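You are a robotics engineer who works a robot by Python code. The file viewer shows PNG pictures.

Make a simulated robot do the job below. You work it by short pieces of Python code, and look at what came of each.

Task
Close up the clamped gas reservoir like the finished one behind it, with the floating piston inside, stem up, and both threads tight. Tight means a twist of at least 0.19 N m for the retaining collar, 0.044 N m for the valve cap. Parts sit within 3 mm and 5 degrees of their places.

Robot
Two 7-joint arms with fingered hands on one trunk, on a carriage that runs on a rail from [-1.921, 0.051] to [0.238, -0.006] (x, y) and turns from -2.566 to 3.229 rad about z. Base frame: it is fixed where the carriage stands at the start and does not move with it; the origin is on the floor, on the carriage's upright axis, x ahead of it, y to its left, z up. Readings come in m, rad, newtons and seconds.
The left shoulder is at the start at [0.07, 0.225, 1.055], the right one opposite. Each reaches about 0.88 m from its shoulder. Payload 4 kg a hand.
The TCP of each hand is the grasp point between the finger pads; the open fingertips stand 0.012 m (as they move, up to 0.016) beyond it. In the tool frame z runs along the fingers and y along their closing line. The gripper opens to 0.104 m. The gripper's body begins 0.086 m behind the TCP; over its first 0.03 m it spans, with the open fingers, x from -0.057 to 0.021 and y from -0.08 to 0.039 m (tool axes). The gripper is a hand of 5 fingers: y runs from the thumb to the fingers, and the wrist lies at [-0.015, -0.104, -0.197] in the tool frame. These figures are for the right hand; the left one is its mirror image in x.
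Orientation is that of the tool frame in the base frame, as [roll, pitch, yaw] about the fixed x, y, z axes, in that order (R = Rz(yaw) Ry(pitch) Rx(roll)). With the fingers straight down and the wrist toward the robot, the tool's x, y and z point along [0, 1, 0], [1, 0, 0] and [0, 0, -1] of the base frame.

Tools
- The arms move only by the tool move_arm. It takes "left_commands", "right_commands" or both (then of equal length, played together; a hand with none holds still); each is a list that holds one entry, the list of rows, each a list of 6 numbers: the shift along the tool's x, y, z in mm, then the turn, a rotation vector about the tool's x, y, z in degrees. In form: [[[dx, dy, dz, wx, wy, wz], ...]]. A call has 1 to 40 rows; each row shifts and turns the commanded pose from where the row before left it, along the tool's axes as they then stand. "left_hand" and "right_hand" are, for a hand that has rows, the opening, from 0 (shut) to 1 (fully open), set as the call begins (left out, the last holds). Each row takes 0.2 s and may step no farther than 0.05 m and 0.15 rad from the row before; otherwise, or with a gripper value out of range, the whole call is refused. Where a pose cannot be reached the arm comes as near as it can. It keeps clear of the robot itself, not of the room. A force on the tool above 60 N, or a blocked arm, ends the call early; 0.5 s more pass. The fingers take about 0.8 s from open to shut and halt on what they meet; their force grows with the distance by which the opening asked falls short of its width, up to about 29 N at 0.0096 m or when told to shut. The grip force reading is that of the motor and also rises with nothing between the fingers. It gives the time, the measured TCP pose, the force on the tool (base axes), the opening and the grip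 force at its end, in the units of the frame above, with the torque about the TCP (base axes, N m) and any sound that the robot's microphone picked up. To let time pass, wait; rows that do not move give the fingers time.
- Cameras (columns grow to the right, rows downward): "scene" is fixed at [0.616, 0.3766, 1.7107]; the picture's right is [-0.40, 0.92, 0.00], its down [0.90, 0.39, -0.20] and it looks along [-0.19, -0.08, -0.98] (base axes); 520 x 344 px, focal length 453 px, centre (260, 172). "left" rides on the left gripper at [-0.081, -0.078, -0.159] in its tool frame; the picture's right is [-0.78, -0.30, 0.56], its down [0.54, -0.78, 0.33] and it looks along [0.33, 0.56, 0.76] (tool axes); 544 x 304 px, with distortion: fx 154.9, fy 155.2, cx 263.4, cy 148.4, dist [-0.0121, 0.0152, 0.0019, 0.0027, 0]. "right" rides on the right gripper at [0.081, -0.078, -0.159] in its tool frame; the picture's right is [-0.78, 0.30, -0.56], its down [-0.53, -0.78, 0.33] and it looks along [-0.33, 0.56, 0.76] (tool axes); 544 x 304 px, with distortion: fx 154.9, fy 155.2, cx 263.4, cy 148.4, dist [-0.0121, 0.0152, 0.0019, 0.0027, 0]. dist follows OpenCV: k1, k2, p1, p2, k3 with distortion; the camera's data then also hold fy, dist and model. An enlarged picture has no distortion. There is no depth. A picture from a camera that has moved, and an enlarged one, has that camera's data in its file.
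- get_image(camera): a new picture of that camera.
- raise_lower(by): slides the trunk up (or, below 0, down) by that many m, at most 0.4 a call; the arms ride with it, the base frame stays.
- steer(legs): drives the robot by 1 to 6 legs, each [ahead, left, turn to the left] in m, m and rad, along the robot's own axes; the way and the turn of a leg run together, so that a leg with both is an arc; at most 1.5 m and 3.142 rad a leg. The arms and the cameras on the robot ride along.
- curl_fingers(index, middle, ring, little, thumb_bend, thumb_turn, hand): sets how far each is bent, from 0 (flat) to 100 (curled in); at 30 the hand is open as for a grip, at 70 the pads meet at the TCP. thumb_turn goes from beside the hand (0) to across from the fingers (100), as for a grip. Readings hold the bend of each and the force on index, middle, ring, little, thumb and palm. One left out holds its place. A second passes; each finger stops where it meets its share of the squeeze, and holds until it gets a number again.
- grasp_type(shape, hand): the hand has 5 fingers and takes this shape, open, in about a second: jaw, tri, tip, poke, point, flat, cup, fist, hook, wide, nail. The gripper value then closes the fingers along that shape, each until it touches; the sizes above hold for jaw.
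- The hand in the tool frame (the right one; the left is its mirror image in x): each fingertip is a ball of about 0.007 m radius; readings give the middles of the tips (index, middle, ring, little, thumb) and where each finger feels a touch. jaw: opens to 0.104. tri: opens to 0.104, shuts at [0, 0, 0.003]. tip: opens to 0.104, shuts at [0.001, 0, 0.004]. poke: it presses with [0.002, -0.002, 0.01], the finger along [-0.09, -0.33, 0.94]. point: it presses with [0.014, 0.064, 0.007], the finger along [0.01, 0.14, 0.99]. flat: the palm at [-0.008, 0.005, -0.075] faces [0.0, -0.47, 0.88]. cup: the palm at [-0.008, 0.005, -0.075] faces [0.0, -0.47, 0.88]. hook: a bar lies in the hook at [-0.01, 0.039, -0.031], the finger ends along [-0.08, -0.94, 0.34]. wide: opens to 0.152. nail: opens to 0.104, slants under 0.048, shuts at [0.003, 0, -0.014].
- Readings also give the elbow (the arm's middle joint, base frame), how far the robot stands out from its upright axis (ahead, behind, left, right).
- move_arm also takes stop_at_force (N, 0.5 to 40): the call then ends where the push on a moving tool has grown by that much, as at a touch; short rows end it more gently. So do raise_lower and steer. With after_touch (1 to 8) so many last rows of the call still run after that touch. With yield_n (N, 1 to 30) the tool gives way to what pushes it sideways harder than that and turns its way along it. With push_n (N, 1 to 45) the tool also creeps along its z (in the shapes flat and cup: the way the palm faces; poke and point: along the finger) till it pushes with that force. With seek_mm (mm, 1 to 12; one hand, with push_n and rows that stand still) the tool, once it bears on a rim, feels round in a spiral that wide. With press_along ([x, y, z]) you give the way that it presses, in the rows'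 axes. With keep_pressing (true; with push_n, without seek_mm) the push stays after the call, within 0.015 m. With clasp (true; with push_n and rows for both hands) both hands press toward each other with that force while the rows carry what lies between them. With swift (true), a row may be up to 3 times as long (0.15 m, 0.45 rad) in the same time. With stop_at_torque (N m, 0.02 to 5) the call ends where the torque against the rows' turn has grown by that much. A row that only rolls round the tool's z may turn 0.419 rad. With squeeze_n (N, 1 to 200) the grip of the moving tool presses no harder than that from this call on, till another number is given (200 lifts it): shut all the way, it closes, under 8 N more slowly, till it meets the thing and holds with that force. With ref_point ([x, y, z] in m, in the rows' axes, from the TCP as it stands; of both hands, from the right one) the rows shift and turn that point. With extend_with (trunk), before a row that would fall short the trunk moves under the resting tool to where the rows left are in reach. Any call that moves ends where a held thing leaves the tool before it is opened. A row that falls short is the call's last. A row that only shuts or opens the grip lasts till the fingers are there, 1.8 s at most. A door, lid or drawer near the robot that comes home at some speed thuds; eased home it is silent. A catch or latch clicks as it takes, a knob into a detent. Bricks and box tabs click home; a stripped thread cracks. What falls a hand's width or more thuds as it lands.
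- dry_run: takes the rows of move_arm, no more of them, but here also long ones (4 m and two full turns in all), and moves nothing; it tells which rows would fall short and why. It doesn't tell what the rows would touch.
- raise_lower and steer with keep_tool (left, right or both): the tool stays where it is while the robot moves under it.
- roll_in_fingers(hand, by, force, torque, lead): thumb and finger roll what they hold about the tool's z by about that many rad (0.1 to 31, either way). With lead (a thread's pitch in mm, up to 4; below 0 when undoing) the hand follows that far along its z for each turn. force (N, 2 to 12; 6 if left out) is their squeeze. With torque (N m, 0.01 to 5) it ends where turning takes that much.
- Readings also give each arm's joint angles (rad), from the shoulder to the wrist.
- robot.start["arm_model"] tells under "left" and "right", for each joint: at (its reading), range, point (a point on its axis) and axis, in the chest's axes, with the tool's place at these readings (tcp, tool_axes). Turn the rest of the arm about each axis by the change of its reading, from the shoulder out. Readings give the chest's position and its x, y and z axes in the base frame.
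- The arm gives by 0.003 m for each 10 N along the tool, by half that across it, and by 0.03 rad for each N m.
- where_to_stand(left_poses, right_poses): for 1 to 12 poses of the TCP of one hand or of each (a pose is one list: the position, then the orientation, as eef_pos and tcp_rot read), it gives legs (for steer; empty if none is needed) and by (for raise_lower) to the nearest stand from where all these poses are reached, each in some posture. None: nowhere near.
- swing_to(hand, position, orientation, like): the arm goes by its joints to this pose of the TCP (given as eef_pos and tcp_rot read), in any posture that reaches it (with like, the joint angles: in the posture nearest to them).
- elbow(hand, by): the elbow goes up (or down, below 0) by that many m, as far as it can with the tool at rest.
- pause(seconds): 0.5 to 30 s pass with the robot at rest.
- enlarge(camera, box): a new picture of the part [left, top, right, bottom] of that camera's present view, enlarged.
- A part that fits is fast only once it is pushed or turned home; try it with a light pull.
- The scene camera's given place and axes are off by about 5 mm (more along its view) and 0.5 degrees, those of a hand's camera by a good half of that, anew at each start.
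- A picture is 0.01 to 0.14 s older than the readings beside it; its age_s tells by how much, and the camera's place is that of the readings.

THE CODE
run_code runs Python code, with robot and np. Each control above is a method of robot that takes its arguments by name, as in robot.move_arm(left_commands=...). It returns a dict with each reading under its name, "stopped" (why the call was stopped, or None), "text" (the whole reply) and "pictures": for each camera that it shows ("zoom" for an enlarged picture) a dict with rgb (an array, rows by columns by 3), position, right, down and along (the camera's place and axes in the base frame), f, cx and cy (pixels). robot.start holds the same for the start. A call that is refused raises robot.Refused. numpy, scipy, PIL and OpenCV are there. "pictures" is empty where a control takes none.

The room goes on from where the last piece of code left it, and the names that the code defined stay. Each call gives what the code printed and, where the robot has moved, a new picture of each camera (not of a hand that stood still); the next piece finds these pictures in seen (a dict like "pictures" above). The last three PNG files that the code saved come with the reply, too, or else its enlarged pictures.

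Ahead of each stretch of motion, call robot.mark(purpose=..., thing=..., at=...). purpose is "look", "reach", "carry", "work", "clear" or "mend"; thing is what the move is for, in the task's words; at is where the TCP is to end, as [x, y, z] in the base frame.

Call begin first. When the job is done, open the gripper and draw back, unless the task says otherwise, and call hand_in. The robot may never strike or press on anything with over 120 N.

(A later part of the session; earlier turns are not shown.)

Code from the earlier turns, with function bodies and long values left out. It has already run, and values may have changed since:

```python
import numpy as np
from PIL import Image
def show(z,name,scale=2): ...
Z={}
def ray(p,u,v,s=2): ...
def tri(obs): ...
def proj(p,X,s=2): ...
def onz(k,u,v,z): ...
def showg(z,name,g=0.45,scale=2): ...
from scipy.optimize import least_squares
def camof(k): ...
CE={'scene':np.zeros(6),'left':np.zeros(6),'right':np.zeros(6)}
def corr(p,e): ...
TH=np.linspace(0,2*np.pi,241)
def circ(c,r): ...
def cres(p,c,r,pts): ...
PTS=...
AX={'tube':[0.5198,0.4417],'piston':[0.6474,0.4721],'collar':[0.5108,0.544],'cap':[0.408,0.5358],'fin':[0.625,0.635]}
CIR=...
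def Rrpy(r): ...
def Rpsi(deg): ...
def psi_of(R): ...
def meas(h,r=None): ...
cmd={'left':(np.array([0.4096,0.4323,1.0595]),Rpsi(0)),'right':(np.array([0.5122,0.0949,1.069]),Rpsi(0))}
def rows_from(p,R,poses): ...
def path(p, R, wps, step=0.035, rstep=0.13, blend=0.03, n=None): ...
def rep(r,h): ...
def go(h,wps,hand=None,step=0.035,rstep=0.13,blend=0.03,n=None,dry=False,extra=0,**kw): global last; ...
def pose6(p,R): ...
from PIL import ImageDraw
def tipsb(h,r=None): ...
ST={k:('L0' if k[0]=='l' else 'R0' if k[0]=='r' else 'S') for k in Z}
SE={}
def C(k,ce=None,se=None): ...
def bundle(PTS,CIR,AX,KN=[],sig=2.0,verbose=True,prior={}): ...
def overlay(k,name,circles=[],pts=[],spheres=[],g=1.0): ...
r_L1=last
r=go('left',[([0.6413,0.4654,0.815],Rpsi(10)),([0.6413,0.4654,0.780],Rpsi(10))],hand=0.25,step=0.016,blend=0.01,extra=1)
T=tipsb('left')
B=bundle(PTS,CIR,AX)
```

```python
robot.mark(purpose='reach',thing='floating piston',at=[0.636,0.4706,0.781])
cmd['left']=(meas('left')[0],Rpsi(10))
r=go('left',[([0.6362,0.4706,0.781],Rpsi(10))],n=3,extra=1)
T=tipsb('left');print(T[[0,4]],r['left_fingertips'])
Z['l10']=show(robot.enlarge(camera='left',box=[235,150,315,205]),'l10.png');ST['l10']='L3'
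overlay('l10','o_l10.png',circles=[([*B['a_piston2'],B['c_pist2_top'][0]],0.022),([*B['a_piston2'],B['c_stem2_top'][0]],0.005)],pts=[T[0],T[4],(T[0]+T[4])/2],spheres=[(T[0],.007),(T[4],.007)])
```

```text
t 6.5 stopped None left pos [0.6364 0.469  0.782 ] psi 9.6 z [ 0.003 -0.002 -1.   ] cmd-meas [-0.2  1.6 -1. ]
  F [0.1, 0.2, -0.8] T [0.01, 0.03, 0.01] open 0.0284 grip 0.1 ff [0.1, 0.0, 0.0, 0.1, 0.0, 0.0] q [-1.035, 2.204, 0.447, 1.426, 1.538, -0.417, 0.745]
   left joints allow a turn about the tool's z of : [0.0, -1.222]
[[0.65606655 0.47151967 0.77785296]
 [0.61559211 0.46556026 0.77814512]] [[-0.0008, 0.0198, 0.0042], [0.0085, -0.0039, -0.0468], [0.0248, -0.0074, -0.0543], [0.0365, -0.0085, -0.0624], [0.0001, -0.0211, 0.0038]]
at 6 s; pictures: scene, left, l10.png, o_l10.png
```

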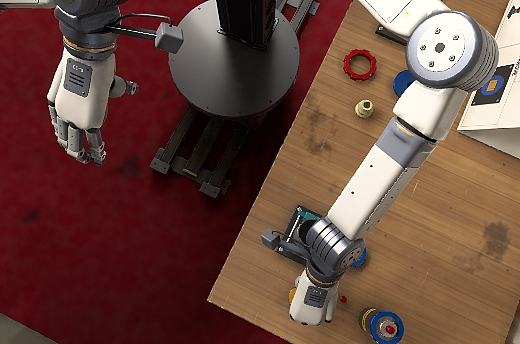

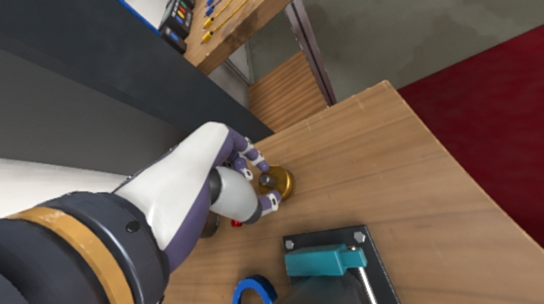

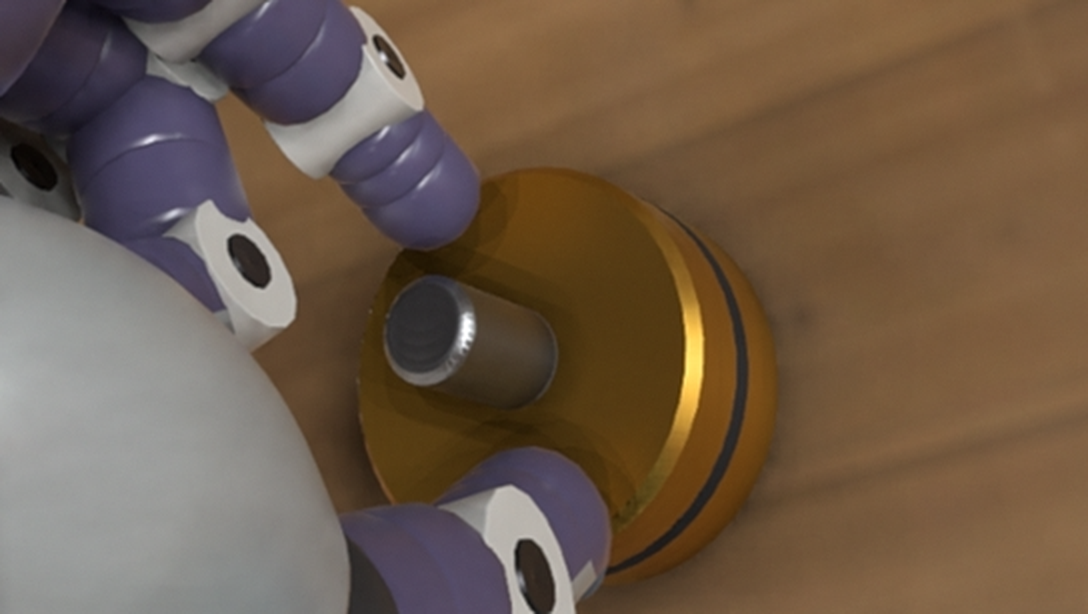

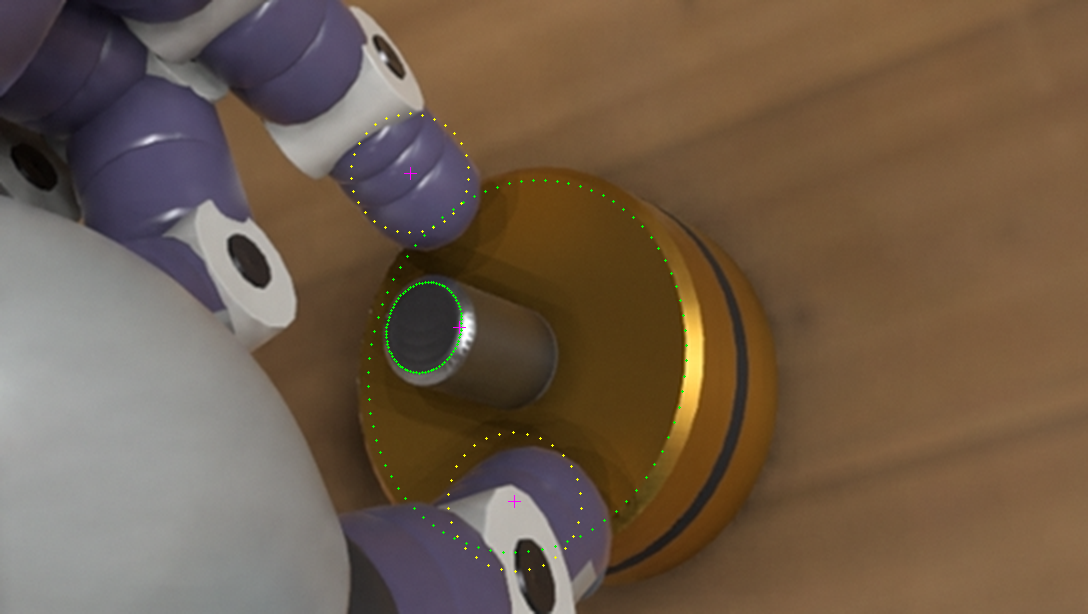

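```python
r=go('left',[([0.6358,0.4727,0.7795],Rpsi(10))],n=2)
r=robot.move_arm(left_commands=[[[0]*6]],left_hand=0.0,squeeze_n=12);last=r;rep(r,'left');print(r['left_fingertips'])
Z['l11']=show(robot.enlarge(camera='left',box=[235,150,315,205]),'l11.png');ST['l11']='L4'
T=tipsb('left')
overlay('l11','o_l11.png',circles=[([*B['a_piston2'],B['c_pist2_top'][0]],0.022),([*B['a_piston2'],B['c_stem2_top'][0]],0.005)],pts=[T[0],T[4],(T[0]+T[4])/2],spheres=[(T[0],.007),(T[4],.007)])
r_grip1=r
```

```text
t 7.2 stopped None left pos [0.6357 0.472  0.7775] psi 9.6 z [ 0.003 -0.002 -1.   ] cmd-meas [0.1 0.7 2. ]
  F [0.4, -0.9, 0.7] T [0.01, -0.03, -0.01] open 0.0284 grip 0.0 ff [0.1, 0.0, 0.1, 0.0, 0.0, 0.0] q [-1.047, 2.203, 0.45, 1.417, 1.545, -0.41, 0.733]
   left joints allow a turn about the tool's z of : [0.0, -1.222]
t 8.9 stopped None left pos [0.6357 0.4721 0.7775] psi 9.6 z [ 0.003 -0.002 -1.   ] cmd-meas [0.1 0.6 2. ]
  F [0.1, 0.4, -0.4] T [0.02, -0.01, -0.02] open 0.008 grip 12.2 ff [10.8, 0.0, 0.0, 0.0, 10.8, 0.0] q [-1.047, 2.203, 0.45, 1.417, 1.543, -0.41, 0.735]
   left_mean force : [0.14, -0.04, 0.01]
   left_touch : [[-0.0025, 0.004, 0.0043], None, None, None, [-0.0004, -0.008, 0.0027]]
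   right_mean force : [-0.03, 0.0, -0.02]
   left joints allow a turn about the tool's z of : [0.0, -1.222]
[[-0.0029, 0.0081, 0.0041], [0.0097, -0.004, -0.0517], [0.0241, -0.0074, -0.06], [0.0361, -0.0081, -0.0651], [0.0002, -0.013, 0.0015]]
at 9 s; pictures: scene, left, l11.png, o_l11.png
```

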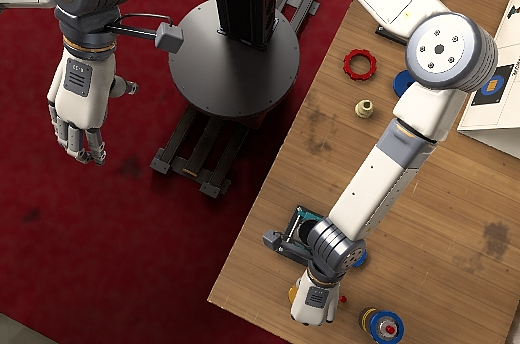

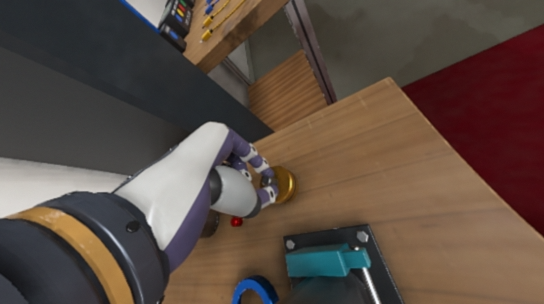

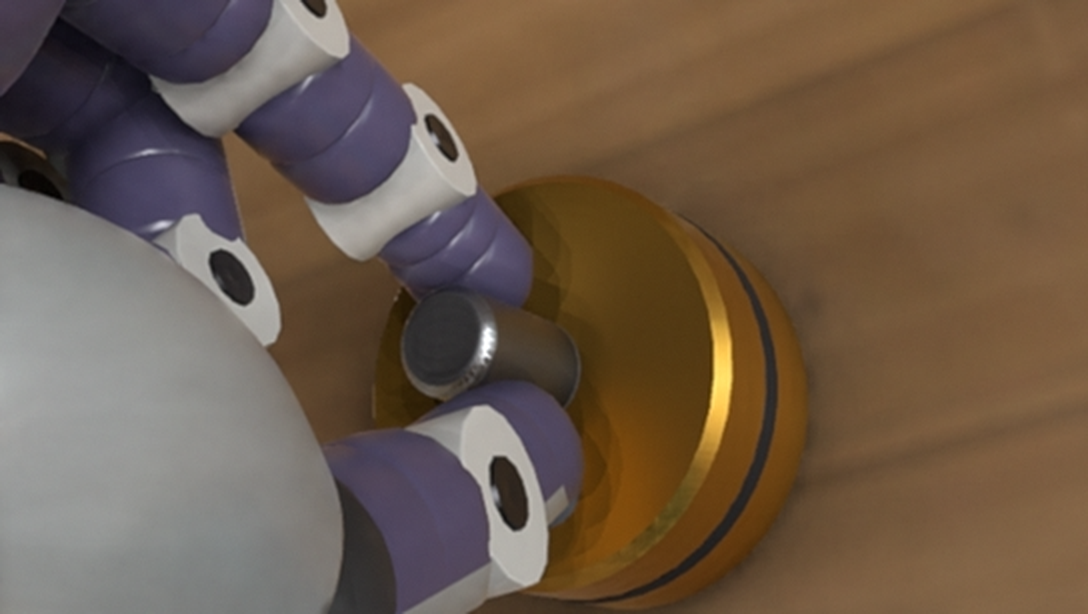

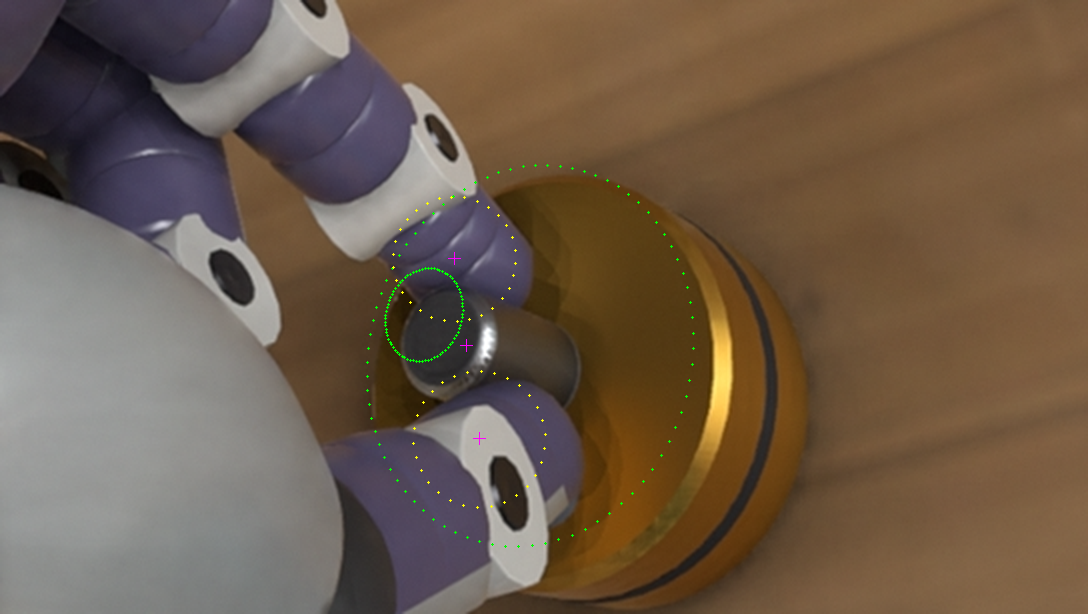

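```python
tube=np.array(B['a_tube'])
off=np.array([-0.0015,-0.002,0])
Rt=Rpsi(-15);tgt=np.array([*tube,0.911])-Rt@off
robot.mark(purpose='carry',thing='floating piston',at=[*map(float,tgt[:2]),0.865])
cmd['left']=(meas('left')[0],Rpsi(10));p0=cmd['left'][0]
r=go('left',[([p0[0],p0[1],0.86],Rpsi(8)),([0.60,0.462,0.935],Rpsi(0)),([tgt[0]+0.005,tgt[1],0.935],Rt),(tgt,Rt)],step=0.026,blend=0.02,extra=2)
print(r['left_fingertips'])
Z['l12']=show(robot.enlarge(camera='left',box=[235,145,335,225]),'l12.png');ST['l12']='L5'
Z['r12']=show(robot.enlarge(camera='right',box=[0,45,80,125]),'r12.png');ST['r12']='R0'
```

```text
t 10.5 stopped stopped in row 6 (left hand): the held thing left the tool; the commanded pose is now the measured one left pos [0.6328 0.4689 0.8695] psi 7.0 z [ 0.004 -0.003 -1.   ] cmd-meas [-113.4  -32.7   41.5]
  F [0.4, -0.1, -0.5] T [-0.02, 0.02, 0.04] open 0.0001 grip 4.5 ff [0.0, 0.0, 0.0, 0.0, 0.0, 0.1] q [-0.843, 2.136, 0.501, 1.463, 1.695, -0.614, 0.497]
   left joints allow a turn about the tool's z of : [1.047, -1.745]
   stopped in row 6 (left hand) : the held thing left the tool; the commanded pose is now the measured one
[[-0.0026, 0.005, 0.004], [0.0087, -0.0026, -0.0481], [0.0248, -0.0084, -0.0554], [0.0357, -0.0093, -0.0617], [0.0002, -0.0079, 0.0029]]
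at 11 s; pictures: scene, left, l12.png, r12.png
```

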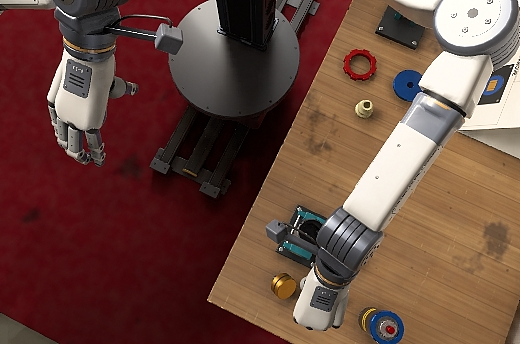

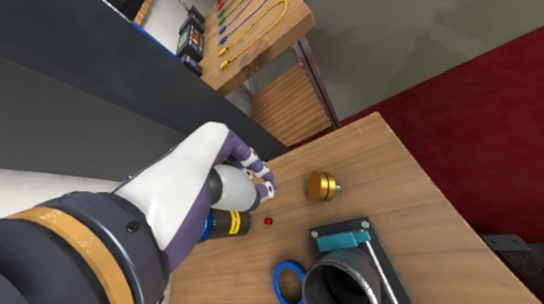

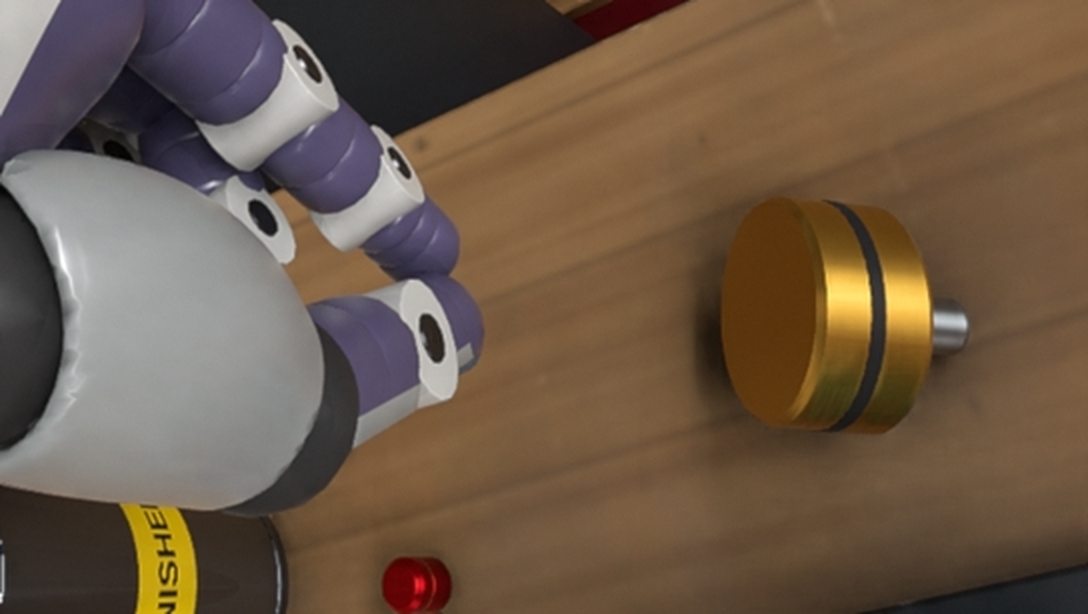

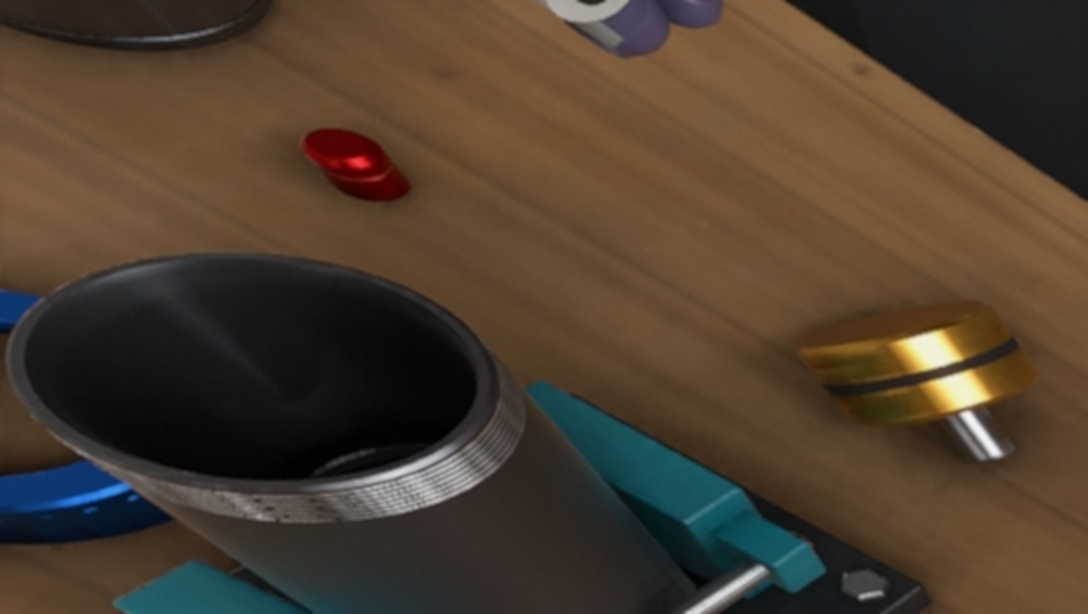

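```python
print(r['text'])
Z['s13']=show(robot.enlarge(camera='scene',box=[245,255,330,320]),'s13.png');ST['s13']='S'
Z['l13']=show(robot.enlarge(camera='left',box=[290,160,360,212]),'l13.png');ST['l13']='L5'
Z['r13']=show(robot.enlarge(camera='right',box=[65,75,125,115]),'r13.png');ST['r13']='R0'
```

```text
clock: 10.5
left_eef_pos: [0.6328, 0.4689, 0.8695]
left_tcp_rot: [3.138, 0.003, 1.693]
left_ft_force: [0.4, -0.1, -0.5]
left_wrist_torque: [-0.02, 0.02, 0.04]
left_opening: 0.0001
left_grasp_force: 4.5
left_shape: tip
left_bend: [69.0, 93.0, 95.0, 97.0, 70.0, 100.0]
left_finger forces: [0.0, 0.0, 0.0, 0.0, 0.0, 0.1]
left_fingertips: [[-0.0026, 0.005, 0.004], [0.0087, -0.0026, -0.0481], [0.0248, -0.0084, -0.0554], [0.0357, -0.0093, -0.0617], [0.0002, -0.0079, 0.0029]]
left_joint angles: [-0.843, 2.136, 0.501, 1.463, 1.695, -0.614, 0.497]
left_elbow: [0.2245, 0.5048, 1.1685]
right_eef_pos: [0.5137, 0.0964, 1.0672]
right_tcp_rot: [-3.139, 0.0, 1.571]
right_ft_force: [-0.1, 0.2, -0.2]
right_wrist_torque: [-0.02, 0.04, 0.01]
right_opening: 0.1034
right_grasp_force: 0.0
right_shape: jaw
right_bend: [30.0, 30.0, 30.0, 30.0, 30.0, 97.0]
right_finger forces: [0.0, 0.0, 0.1, 0.0, 0.0, 0.0]
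right_fingertips: [[0.0058, 0.0579, 0.0035], [-0.0115, 0.0586, 0.0048], [-0.028, 0.0597, 0.0002], [-0.0424, 0.0566, -0.0193], [-0.0003, -0.0588, 0.0024]]
right_joint angles: [1.695, -0.028, -1.054, 1.541, 0.972, -2.011, 1.292]
right_elbow: [0.4041, -0.198, 1.1077]
left joints allow a turn about the tool's z of: [1.047, -1.745]
trunk travel left (down, up): [-0.55, 0.39]
robot x, y, heading: [0.0007, 0.0007, -0.003]
stands out: [0.675, 2.144, 0.58, 0.288]
chest position: [0.0013, 0.0003, 1.0561]
chest axes: [[1.0, 0.0, -0.0017], [0.0, 1.0, -0.0001], [0.0017, 0.0001, 1.0]]
stopped in row 6 (left hand): the held thing left the tool; the commanded pose is now the measured one
at 11 s; pictures: s13.png, l13.png, r13.png
```

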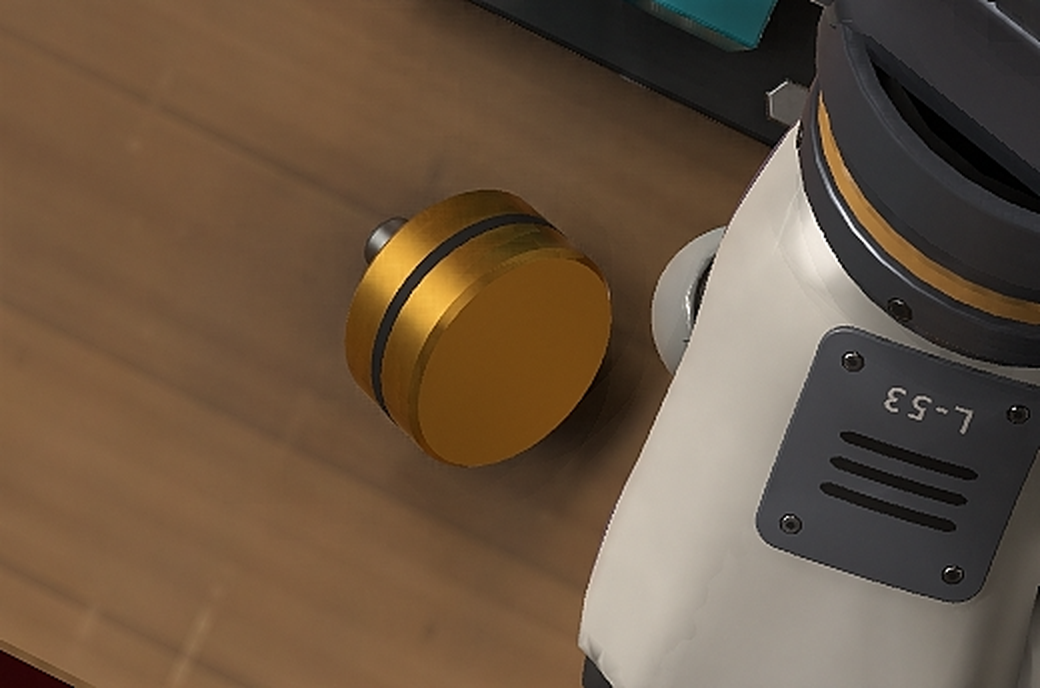

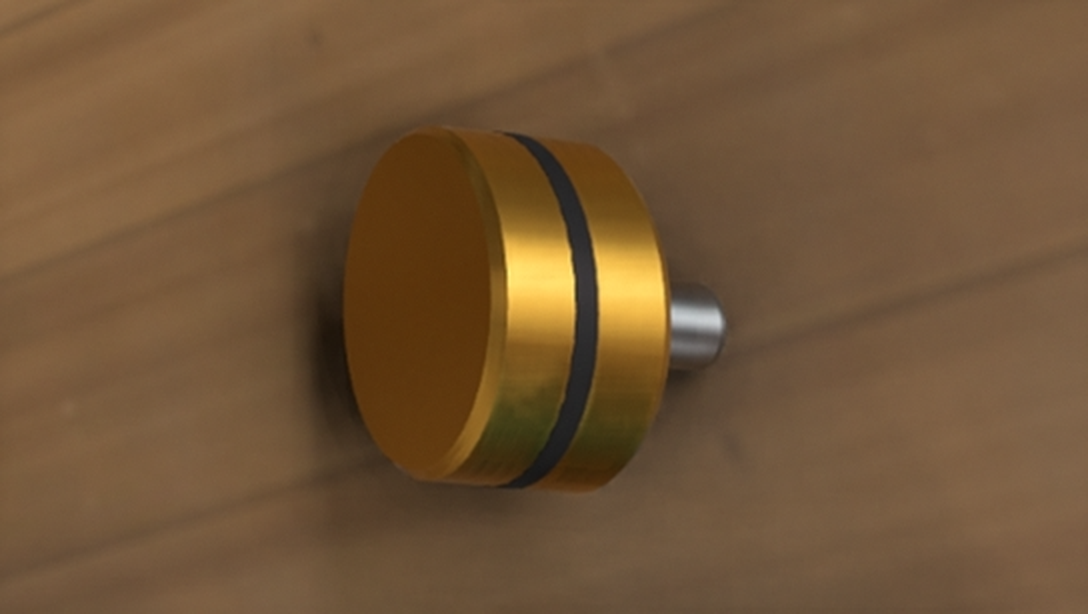

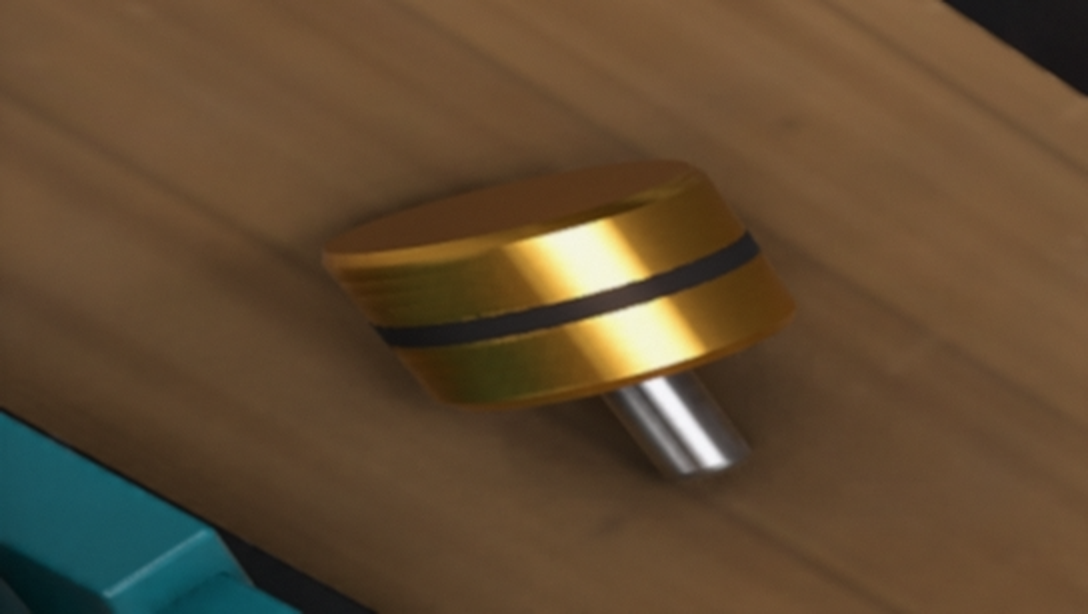

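```python
def circ3(c,a,r):
    a=a/np.linalg.norm(a);u=np.cross(a,[0.3,0.5,0.81]);u/=np.linalg.norm(u);v=np.cross(a,u)
    return np.asarray(c)+r*(np.outer(np.cos(TH),u)+np.outer(np.sin(TH),v))
def cres3(p,P3,pts):
    P=proj(p,P3);pts=np.asarray(pts,float);out=[]
    A=P[:-1];Bq=P[1:];AB=Bq-A;L=(AB**2).sum(1);cen=A.mean(0)
    for q in pts:
        t=np.clip(((q-A)*AB).sum(1)/L,0,1);N=A+AB*t[:,None];d=np.linalg.norm(q-N,axis=1);i=d.argmin()
        n=np.array([AB[i,1],-AB[i,0]]);n/=np.linalg.norm(n)
        if n@(A[i]-cen)<0:n=-n
        out.append(n@(q-N[i]))
    return np.array(out)
def ov3(k,name,curves,pts=[],g=1.0):
    p=C(k);a=(255*(Z[k]['rgb']/255.)**g).astype(np.uint8);im=Image.fromarray(a);im=im.resize((im.width*2,im.height*2),Image.LANCZOS);d=ImageDraw.Draw(im)
    for P3 in curves:
        for q in proj(p,P3)[::3]: d.ellipse([q[0]-1,q[1]-1,q[0]+1,q[1]+1],fill=(0,255,0))
    for X in pts:
        u,v=proj(p,X);d.line([u-6,v,u+6,v],fill=(255,0,255));d.line([u,v-6,u,v+6],fill=(255,0,255))
    im.save(name)
def axv(az,el): return np.array([np.cos(el)*np.cos(az),np.cos(el)*np.sin(az),np.sin(el)])
obs_bot={'s13':[(560,257),(608,295),(590,385),(470,465),(422,410),(445,330),(500,275)],'l13':[(430,131),(478,200),(491,310),(470,425),(425,476),(345,310),(365,190)],'r13':[(330,250),(500,232),(620,200),(680,163),(500,190)]}
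obs_ring={'s13':[(545,222),(500,219),(440,252),(395,305),(377,370),(383,410)],'l13':[(520,140),(565,200),(587,300),(575,400),(530,478)],'r13':[(385,335),(480,328),(600,302),(700,271),(750,243)]}
obs_top={'s13':[(480,190),(420,215),(370,270),(346,345)],'l13':[(600,150),(650,220),(669,310),(655,420),(600,487)],'r13':[(460,406),(600,392),(720,358),(790,318)]}
obs_st={'r13':[(700,476),(740,463),(675,474)],'l13':[(726,325),(715,292),(712,360)],'s13':[(375,230),(365,250),(392,217)]}
def f(x):
    c=x[:3];a=axv(x[3],x[4]);res=[]
    for ob,h,rr in ((obs_bot,-x[5],x[7]),(obs_ring,0,x[8]),(obs_top,x[5]-0.0008,x[8]-0.0005),(obs_st,x[6],0.0056)):
        for k,pts in ob.items(): res+=list(cres3(C(k),circ3(c+a*h,a,rr),pts))
    return np.array(res)
s=least_squares(f,[0.62,0.44,0.765,np.radians(-110),np.radians(-40),0.011,0.031,0.0222,0.0236],x_scale=[.001]*3+[.03,.03]+[.001]*4,loss='soft_l1',f_scale=2)
print(s.x.round(4),np.degrees(s.x[3:5]),np.sqrt((s.fun**2).mean()))
pc=s.x[:3];pa=axv(s.x[3],s.x[4])
cur=[circ3(pc+pa*h,pa,rr) for h,rr in ((-s.x[5],s.x[7]),(0,s.x[8]),(s.x[5],s.x[7]),(s.x[6],0.0056))]
print([c[:,2].min().round(4) for c in cur])
ov3('s13','o1.png',cur);ov3('l13','o2.png',cur)
Z['s0']=robot.start['pictures']['scene'];ST['s0']='S'
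def onz(k,u,v,z,s=2):
    o,d=ray(C(k),u,v,s);return o+d*(z-o[2])/d[2]
for uv in [(207,300),(353,2),(300,344)]: print('table',onz('s0',*uv,0.74,1).round(3))
for uv in [(417,600),(302,121)]: print(onz('s1',*uv,0.7535).round(3))
for uv in [(95,486),(432,646),(616,234),(286,81)]: print('plate',onz('s1',*uv,0.749).round(3))
for uv in [(215,472),(390,552),(412,497),(243,418),(157,437),(175,401)]: print('jaw',onz('s1',*uv,0.79).round(3))
print(tri([('s1',390,552),('l6',447,265)]),tri([('s1',215,472),('l6',735,238)]))
```

```text
[ 0.6282  0.4315  0.758  -1.8914 -0.7254  0.0121  0.0307  0.023   0.0238] [-108.36856627  -41.55968637] 3.897292857826124
[np.float64(0.7489), np.float64(0.7402), np.float64(0.7328), np.float64(0.7335)]
table [0.717 0.3   0.74 ]
table [-0.036  0.322  0.74 ]
table [0.718 0.507 0.74 ]
[0.564 0.47  0.754]
[0.469 0.4   0.754]
plate [0.57  0.389 0.749]
plate [0.572 0.477 0.749]
plate [0.463 0.481 0.749]
plate [0.461 0.392 0.749]
jaw [0.558 0.412 0.79 ]
jaw [0.558 0.456 0.79 ]
jaw [0.545 0.456 0.79 ]
jaw [0.544 0.413 0.79 ]
jaw [0.556 0.397 0.79 ]
jaw [0.547 0.397 0.79 ]
(array([0.5594, 0.4627, 0.7796]), [4.4, 4.4]) (array([0.5594, 0.4164, 0.786 ]), [4.7, 4.7])
at 11 s; pictures: o1.png, o2.png
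```

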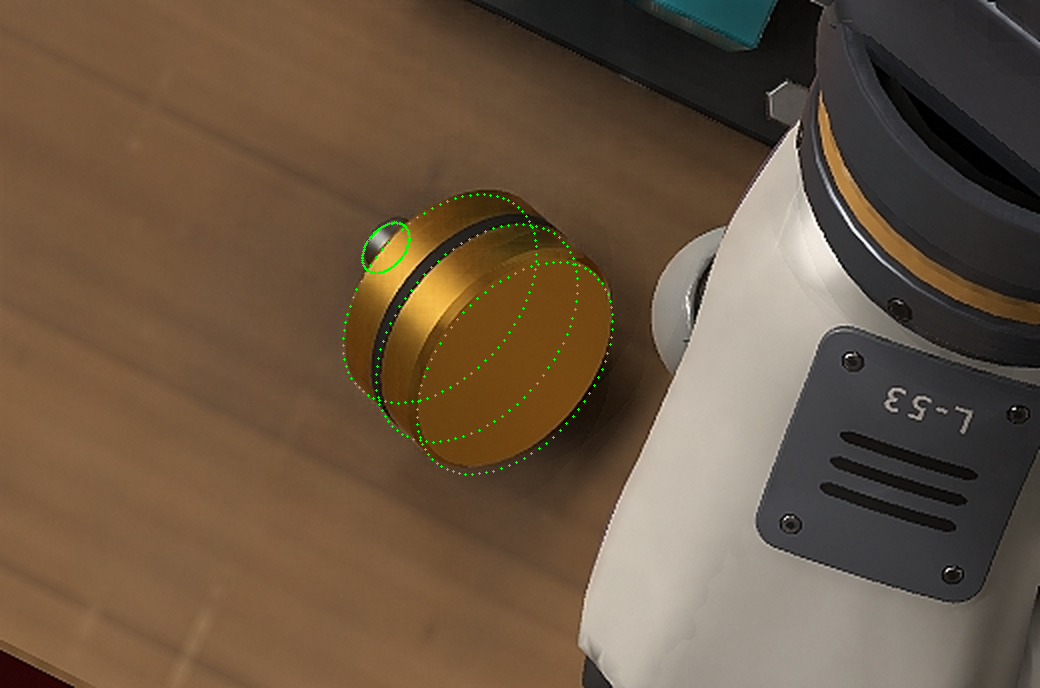

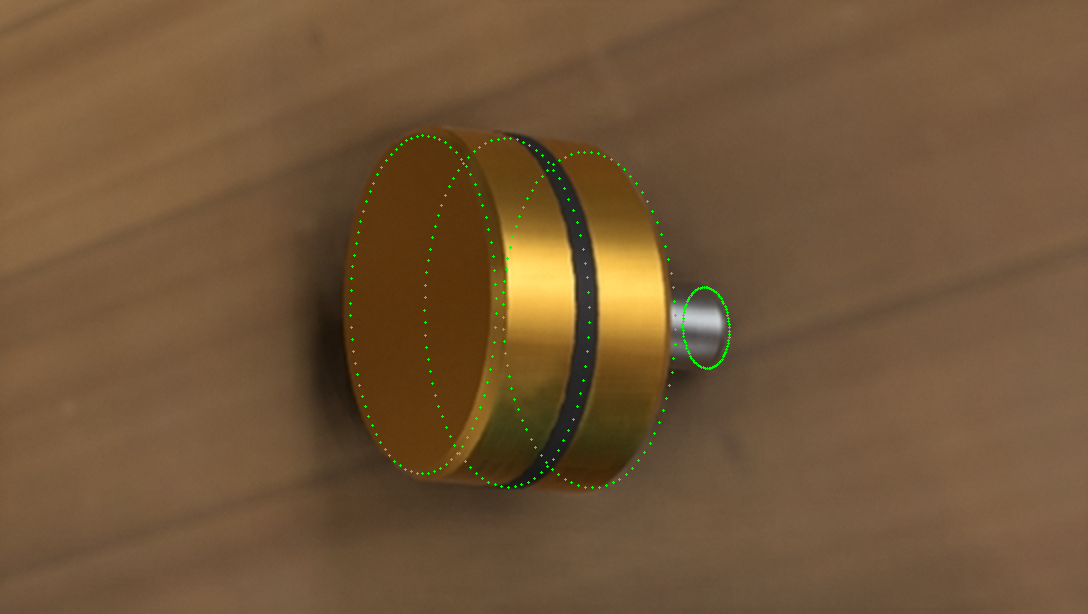

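```python
for k in ('r1','r5','r8','r12','r13','l10','l11','l12','l13'): print(k,Z[k]['position'],Z[k]['right'],Z[k]['along'])
Z['l14']=show(robot.enlarge(camera='left',box=[255,200,405,304]),'l14.png');ST['l14']='L5'
Z['l15']=show(robot.enlarge(camera='left',box=[290,240,390,304]),'l15.png');ST['l15']='L5'
overlay('l14','o_l14.png',circles=[([*B['a_tube'],B['c_tube_in'][0]],0.0244),([*B['a_collar'],B['c_col_in'][0]],0.0207)],pts=[B['p_red'],B['p_b2'],B['p_b4']])
overlay('r12','o_r12.png',circles=[([*B['a_tube'],B['c_tube_in'][0]],0.0244)],pts=[B['p_red'],B['p_b2']])
```

```text
r1 [0.4353 0.1764 1.2276] [ 0.2957 -0.7766  0.5563] [ 0.5547 -0.3344 -0.7619]
r5 [0.4353 0.1764 1.2277] [ 0.2956 -0.7766  0.5564] [ 0.5549 -0.3344 -0.7617]
r8 [0.4353 0.1764 1.2276] [ 0.2956 -0.7766  0.5563] [ 0.5548 -0.3344 -0.7619]
r12 [0.4368 0.1756 1.2263] [ 0.2963 -0.7761  0.5567] [ 0.5536 -0.3354 -0.7622]
r13 [0.4368 0.1756 1.2263] [ 0.2963 -0.7761  0.5567] [ 0.5536 -0.3354 -0.7622]
l10 [0.5718 0.3755 0.9402] [-0.1577 -0.8143 -0.5585] [ 0.4939  0.4247 -0.7587]
l11 [0.5721 0.3788 0.9355] [-0.159  -0.8144 -0.5582] [ 0.495   0.4235 -0.7587]
l12 [0.5644 0.3798 1.027 ] [-0.1963 -0.8072 -0.5567] [ 0.5139  0.3988 -0.7595]
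l13 [0.5644 0.3798 1.027 ] [-0.1963 -0.8072 -0.5567] [ 0.5139  0.3988 -0.7595]
at 11 s; pictures: l15.png, o_l14.png, o_r12.png
```

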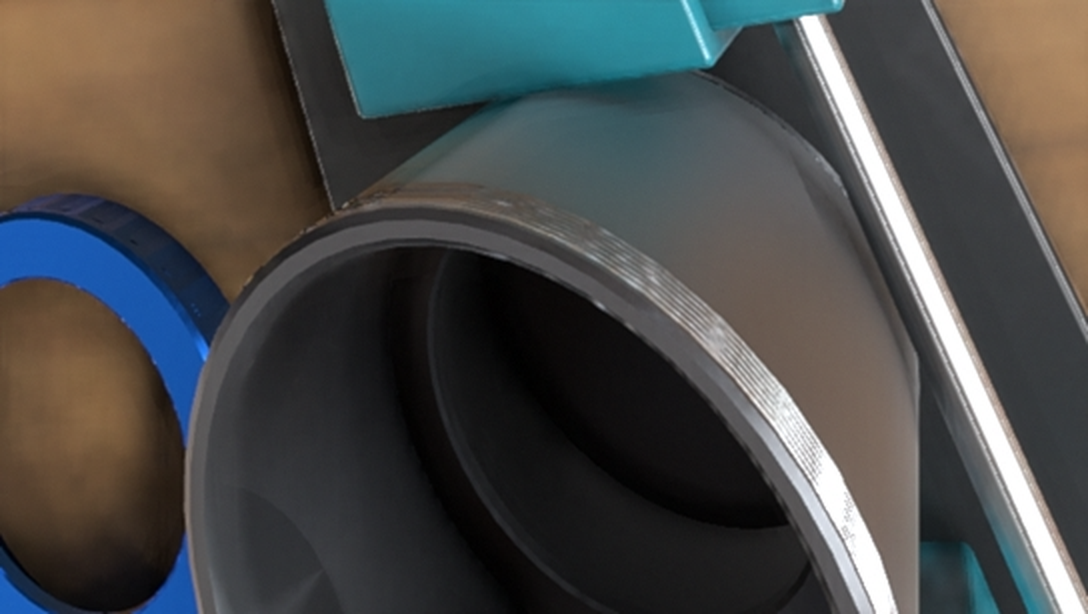

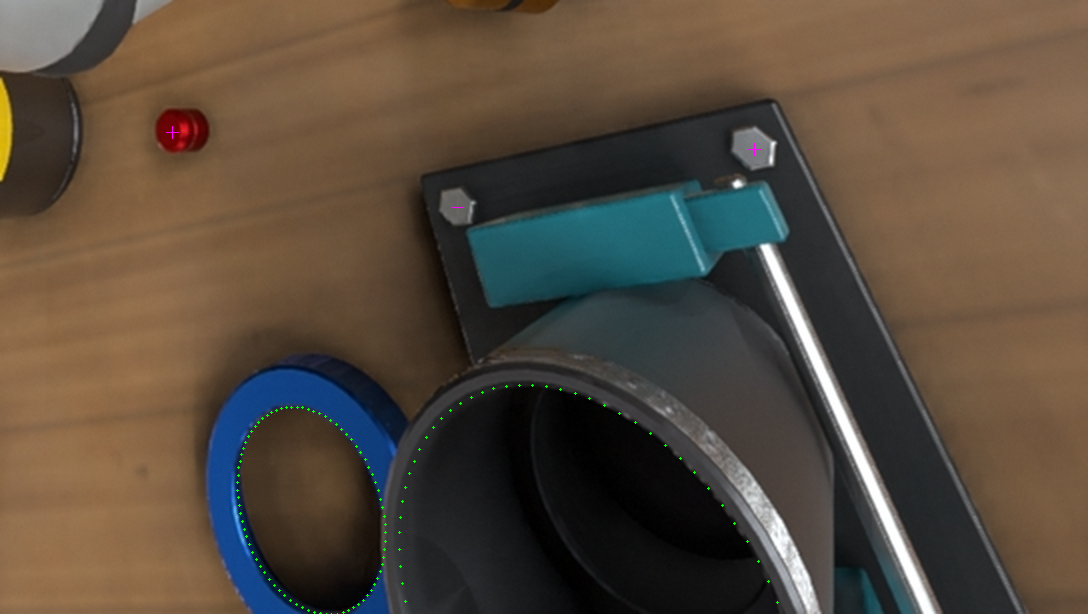

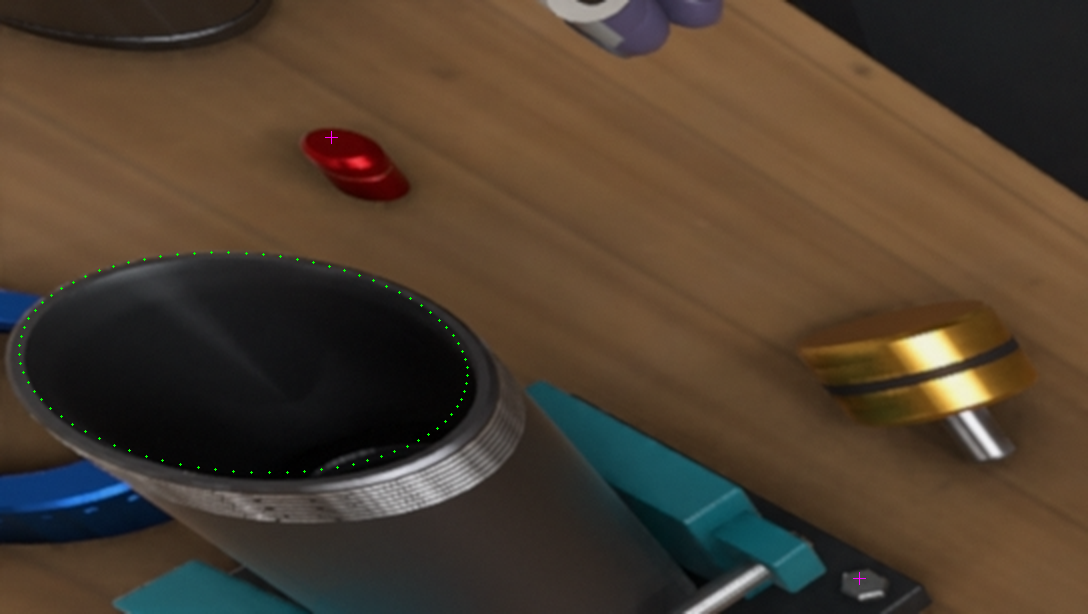

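```python
Rpose={k:(np.array(Z['r1'][k])+np.array(Z['r12'][k]))/2 for k in ('position','right','down','along')}
def fixR():
    for k in Z:
        if k[0]=='r' and ST.get(k)=='R0': Z[k]=dict(Z[k]);Z[k].update(Rpose)
fixR()
import inspect
def bundle(PTS,CIR,AX,KN=[],sig=2.0,verbose=True,prior={},only=None):
    x0=[];idx={}
    def add(n,v):
        idx[n]=slice(len(x0),len(x0)+len(v));x0.extend(v)
    for c in CE: add('ce_'+c,CE[c])
    used=set(k for o in PTS.values() for k,u,v in o)|set(k for c in CIR.values() for k in c[3])
    sts=sorted(set(ST[k] for k in used)-{'S'})
    for s in sts: add('se_'+s,SE.get(s,np.zeros(6)))
    for n,o in PTS.items(): add('p_'+n,B.get('p_'+n,tri(o)[0]))
    for n,a in AX.items(): add('a_'+n,a)
    for n,(a,z,r,o) in CIR.items(): add('c_'+n,[z,r])
    def f(x):
        ce={c:x[idx['ce_'+c]] for c in CE};se={s:x[idx['se_'+s]] for s in sts};res=[]
        res+=list(ce['scene']/np.array([.004,.004,.007,.007,.007,.007]))
        for c in ('left','right'): res+=list(ce[c]/np.array([.002]*3+[.004]*3))
        for s in sts: res+=list(se[s]/np.array([.0009]*3+[.0013]*3))
        cache={}
        def G(k):
            if k not in cache: cache[k]=C(k,ce,se)
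            return cache[k]
        for n,o in PTS.items():
            for k,u,v in o: res+=list((proj(G(k),x[idx['p_'+n]])-[u,v])/sig)
        for k,X,u,v,sg in KN: res+=list((proj(G(k),X)-[u,v])/sg)
        for n,(a,z,r,o) in CIR.items():
            zz,rr=x[idx['c_'+n]];c=[*x[idx['a_'+a]],zz]
            for k,pts in o.items(): res+=list(cres(G(k),c,rr,pts)/sig)
        for (n,i),(v,sg) in prior.items(): res.append((x[idx[n]][i]-v)/sg)
        return np.array(res)
    s=least_squares(f,np.array(x0,float),x_scale=0.001,loss='soft_l1',f_scale=2,max_nfev=15)
    cov=np.linalg.pinv(s.jac.T@s.jac);sd=np.sqrt(np.diag(cov))
    out={n:s.x[i] for n,i in idx.items()}
    for c in CE: CE[c]=out['ce_'+c]
    for t in sts: SE[t]=out['se_'+t]
    for n in AX: AX[n]=list(out['a_'+n])
    for n in CIR: CIR[n]=(CIR[n][0],*out['c_'+n],CIR[n][3])
    if verbose:
        print('rms',np.sqrt((s.fun**2).mean()))
        for n,i in idx.items(): print(n,s.x[i].round(4),'+-',(sd[i]*1000).round(1))
    return out
PTS['b2']+=[('l14',753,148)];PTS['b4']+=[('l14',457,206)];PTS['red']+=[('l14',170,131)]
CIR['col_in'][3]['l14']=[(295,407),(240,470),(355,445),(270,580),(330,612)]
CIR['tube_in'][3]['l15']=[(430,245),(540,270),(650,335),(750,450),(815,580),(330,262),(245,335),(205,480)]
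CIR['ledge_in'][3]['l15']=[(432,310),(440,400),(480,490),(560,585)]
CIR['ledge_out'][3]['l15']=[(388,310),(398,400),(440,510),(500,590)]
B=bundle(PTS,CIR,AX)
s=least_squares(f,s.x,x_scale=[.001]*3+[.03,.03]+[.001]*4,loss='soft_l1',f_scale=2)
print(s.x.round(4),np.degrees(s.x[3:5]),np.sqrt((s.fun**2).mean()))
pc=s.x[:3];pa=axv(s.x[3],s.x[4])
cur=[circ3(pc+pa*h,pa,rr) for h,rr in ((-s.x[5],s.x[7]),(0,s.x[8]),(s.x[5],s.x[7]),(s.x[6],0.0056))]
print([c[:,2].min().round(4) for c in cur])
```

```text
rms 0.9428791197910049
ce_scene [-0.0005 -0.0008  0.0087  0.0047 -0.0038 -0.0063] +- [2.  2.1 2.8 2.1 2.  2.7]
ce_left [ 0.0001 -0.001   0.0007  0.0075 -0.0022 -0.0009] +- [1.5 1.5 1.6 2.1 2.  2.4]
ce_right [ 0.      0.0002 -0.0011 -0.0028  0.0017 -0.0016] +- [1.6 1.5 1.6 2.5 2.2 2.8]
se_L0 [ 0.0002 -0.     -0.0002  0.0005 -0.0004  0.0001] +- [0.7 0.7 0.8 1.2 1.1 1.2]
se_L1 [-0.     -0.0003 -0.0003  0.      0.0011  0.0002] +- [0.6 0.6 0.6 1.1 1.3 1.2]
se_L2 [-0.0005 -0.0003  0.0003 -0.0001 -0.0006 -0.0003] +- [0.6 0.6 0.7 1.2 1.3 1.3]
se_L5 [ 0.0003  0.0005  0.0004  0.0002 -0.0002 -0.0001] +- [0.6 0.6 0.6 1.1 1.2 1.2]
se_R0 [ 0.      0.     -0.0002 -0.0003  0.0002 -0.0002] +- [0.9 0.9 0.9 1.3 1.3 1.3]
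p_stem [0.6419 0.4651 0.7815] +- [1.7 1.7 2.2]
p_red [0.6021 0.5522 0.7536] +- [1.7 1.8 2.3]
p_b1 [0.4703 0.3999 0.755 ] +- [1.6 1.6 2.5]
p_b2 [0.5627 0.3978 0.7533] +- [1.6 1.6 2.4]
p_b3 [0.4723 0.472  0.7545] +- [1.6 1.7 2.4]
p_valve [0.409  0.5239 0.7768] +- [1.6 1.8 2.7]
p_finred [0.6181 0.6229 0.8824] +- [1.7 1.9 2.2]
p_b4 [0.5648 0.4696 0.754 ] +- [1.6 1.7 2.8]
a_tube [0.5178 0.4353] +- [1.5 1.5]
a_piston [0.6423 0.4653] +- [1.7 1.7]
a_collar [0.5082 0.533 ] +- [1.6 1.7]
a_cap [0.4086 0.524 ] +- [1.6 1.7]
a_fin [0.6185 0.6227] +- [1.7 1.9]
a_piston2 [0.6364 0.4706] +- [1.8 2.1]
c_tube_in [0.8628 0.0244] +- [1.9 0.1]
c_ledge_out [0.8064 0.0235] +- [2.1 0.2]
c_ledge_in [0.8054 0.019 ] +- [2.1 0.1]
c_pist_top [0.7617 0.0225] +- [2.3 0.1]
c_col_in [0.7533 0.0206] +- [2.2 0.2]
c_fin_in [0.8565 0.021 ] +- [2.2 0.2]
c_boss [0.764  0.0147] +- [2.5 0.2]
c_flange [0.7532 0.0264] +- [2.6 0.2]
c_pist2_top [0.7622 0.022 ] +- [3.  0.3]
c_pist2_ring [0.7502 0.0234] +- [3.1 0.4]
c_pist2_bot [0.7399 0.0231] +- [3.2 0.5]
c_stem2_top [0.7825 0.0051] +- [2.8 0.2]
c_stem2_bot [0.7635 0.0059] +- [3.1 0.4]
[ 0.6277  0.4312  0.7626 -1.89   -0.7229  0.0119  0.0302  0.0229  0.0237] [-108.28635347  -41.42085877] 2.3126390469141813
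[np.float64(0.7534), np.float64(0.7448), np.float64(0.7376), np.float64(0.7385)]
at 11 s; pictures: none, as the robot has not moved
```

```python
def tri2(obs):
    A=np.zeros((3,3));b=np.zeros(3);R=[]
    for k,u,v in obs:
        o,d=ray(C(k),u,v);M=np.eye(3)-np.outer(d,d);A+=M;b+=M@o;R.append((o,M))
    x=np.linalg.solve(A,b)
    return x,[round(float(np.linalg.norm(M@(x-o)))*1000,1) for o,M in R]
for n,o in {'jawNE':[('s1',390,551),('l6',447,265),('l14',470,231),('r1',490,189)],'jawSE':[('s1',217,470),('l6',737,238),('l14',680,192),('r1',648,272)],'blkSE':[('s1',158,437),('l6',868,224),('l14',766,183),('r1',702,318)],'plateSE':[('s1',96,485),('l6',886,95),('l14',775,101),('r1',793,350)]}.items():
    x,e=tri2(o);print(n,x.round(4),e)
p1,R1=meas('left',r_L1)
# features on the index-side faces; intersect left-camera rays with planes in tool x
def intool(k,u,v,xp,p,R):
    o,d=ray(C(k),u,v);o=R.T@(o-p);d=R.T@d;return (o+d*(xp-o[0])/d[0]).round(4)
print('thumb IP screw',intool('l5',475,408,-0.009,p1,R1),intool('r5',438,342,-0.009,p1,R1))
print('index DIP screw',intool('l5',371,53,-0.010,p1,R1),intool('r5',589,251,-0.010,p1,R1))
print('index PIP screw',intool('r5',591,192,-0.012,p1,R1))
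for n,uv in {'thumb outer tip':(450,378),'thumb outer IP':(400,350),'thumb outer prox':(348,315),'MCP outer':(285,245),'meta outer':(268,170),'meta top':(262,130),'MCP inner':(410,270),'index MCP back':(562,100),'index PIP back':(604,190)}.items(): print(n,intool('r5',*uv,0.0,p1,R1))
for n,uv in {'knob':(365,108),'gear':(359,65),'bluedisc':(406,85),'box':(458,130)}.items(): print(n,onz('s0',*uv,0.75,1).round(3))
```

```text
jawNE [0.5593 0.4559 0.7931] [0.3, 0.3, 0.5, 0.5]
jawSE [0.5586 0.4119 0.7953] [0.3, 0.4, 0.9, 0.7]
blkSE [0.5567 0.397  0.7851] [0.2, 1.2, 0.5, 1.4]
plateSE [0.5707 0.3893 0.7503] [0.5, 0.2, 0.1, 0.7]
thumb IP screw [-0.009  -0.0371 -0.0138] [-0.009  -0.0373 -0.0143]
index DIP screw [-0.01    0.0302 -0.0089] [-0.01    0.0306 -0.0082]
index PIP screw [-0.012   0.0376 -0.0313]
thumb outer tip [ 0.     -0.0321  0.0148]
thumb outer IP [ 0.     -0.042  -0.0068]
thumb outer prox [ 0.    -0.05  -0.028]
MCP outer [ 0.     -0.054  -0.0568]
meta outer [ 0.     -0.0465 -0.0766]
meta top [ 0.     -0.0422 -0.086 ]
MCP inner [ 0.     -0.0255 -0.0288]
index MCP back [ 0.      0.0528 -0.0498]
index PIP back [ 0.      0.0582 -0.0108]
knob [0.204 0.443 0.75 ]
gear [0.114 0.394 0.75 ]
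bluedisc [0.116 0.507 0.75 ]
box [0.168 0.648 0.75 ]
at 11 s; pictures: none, as the robot has not moved
```

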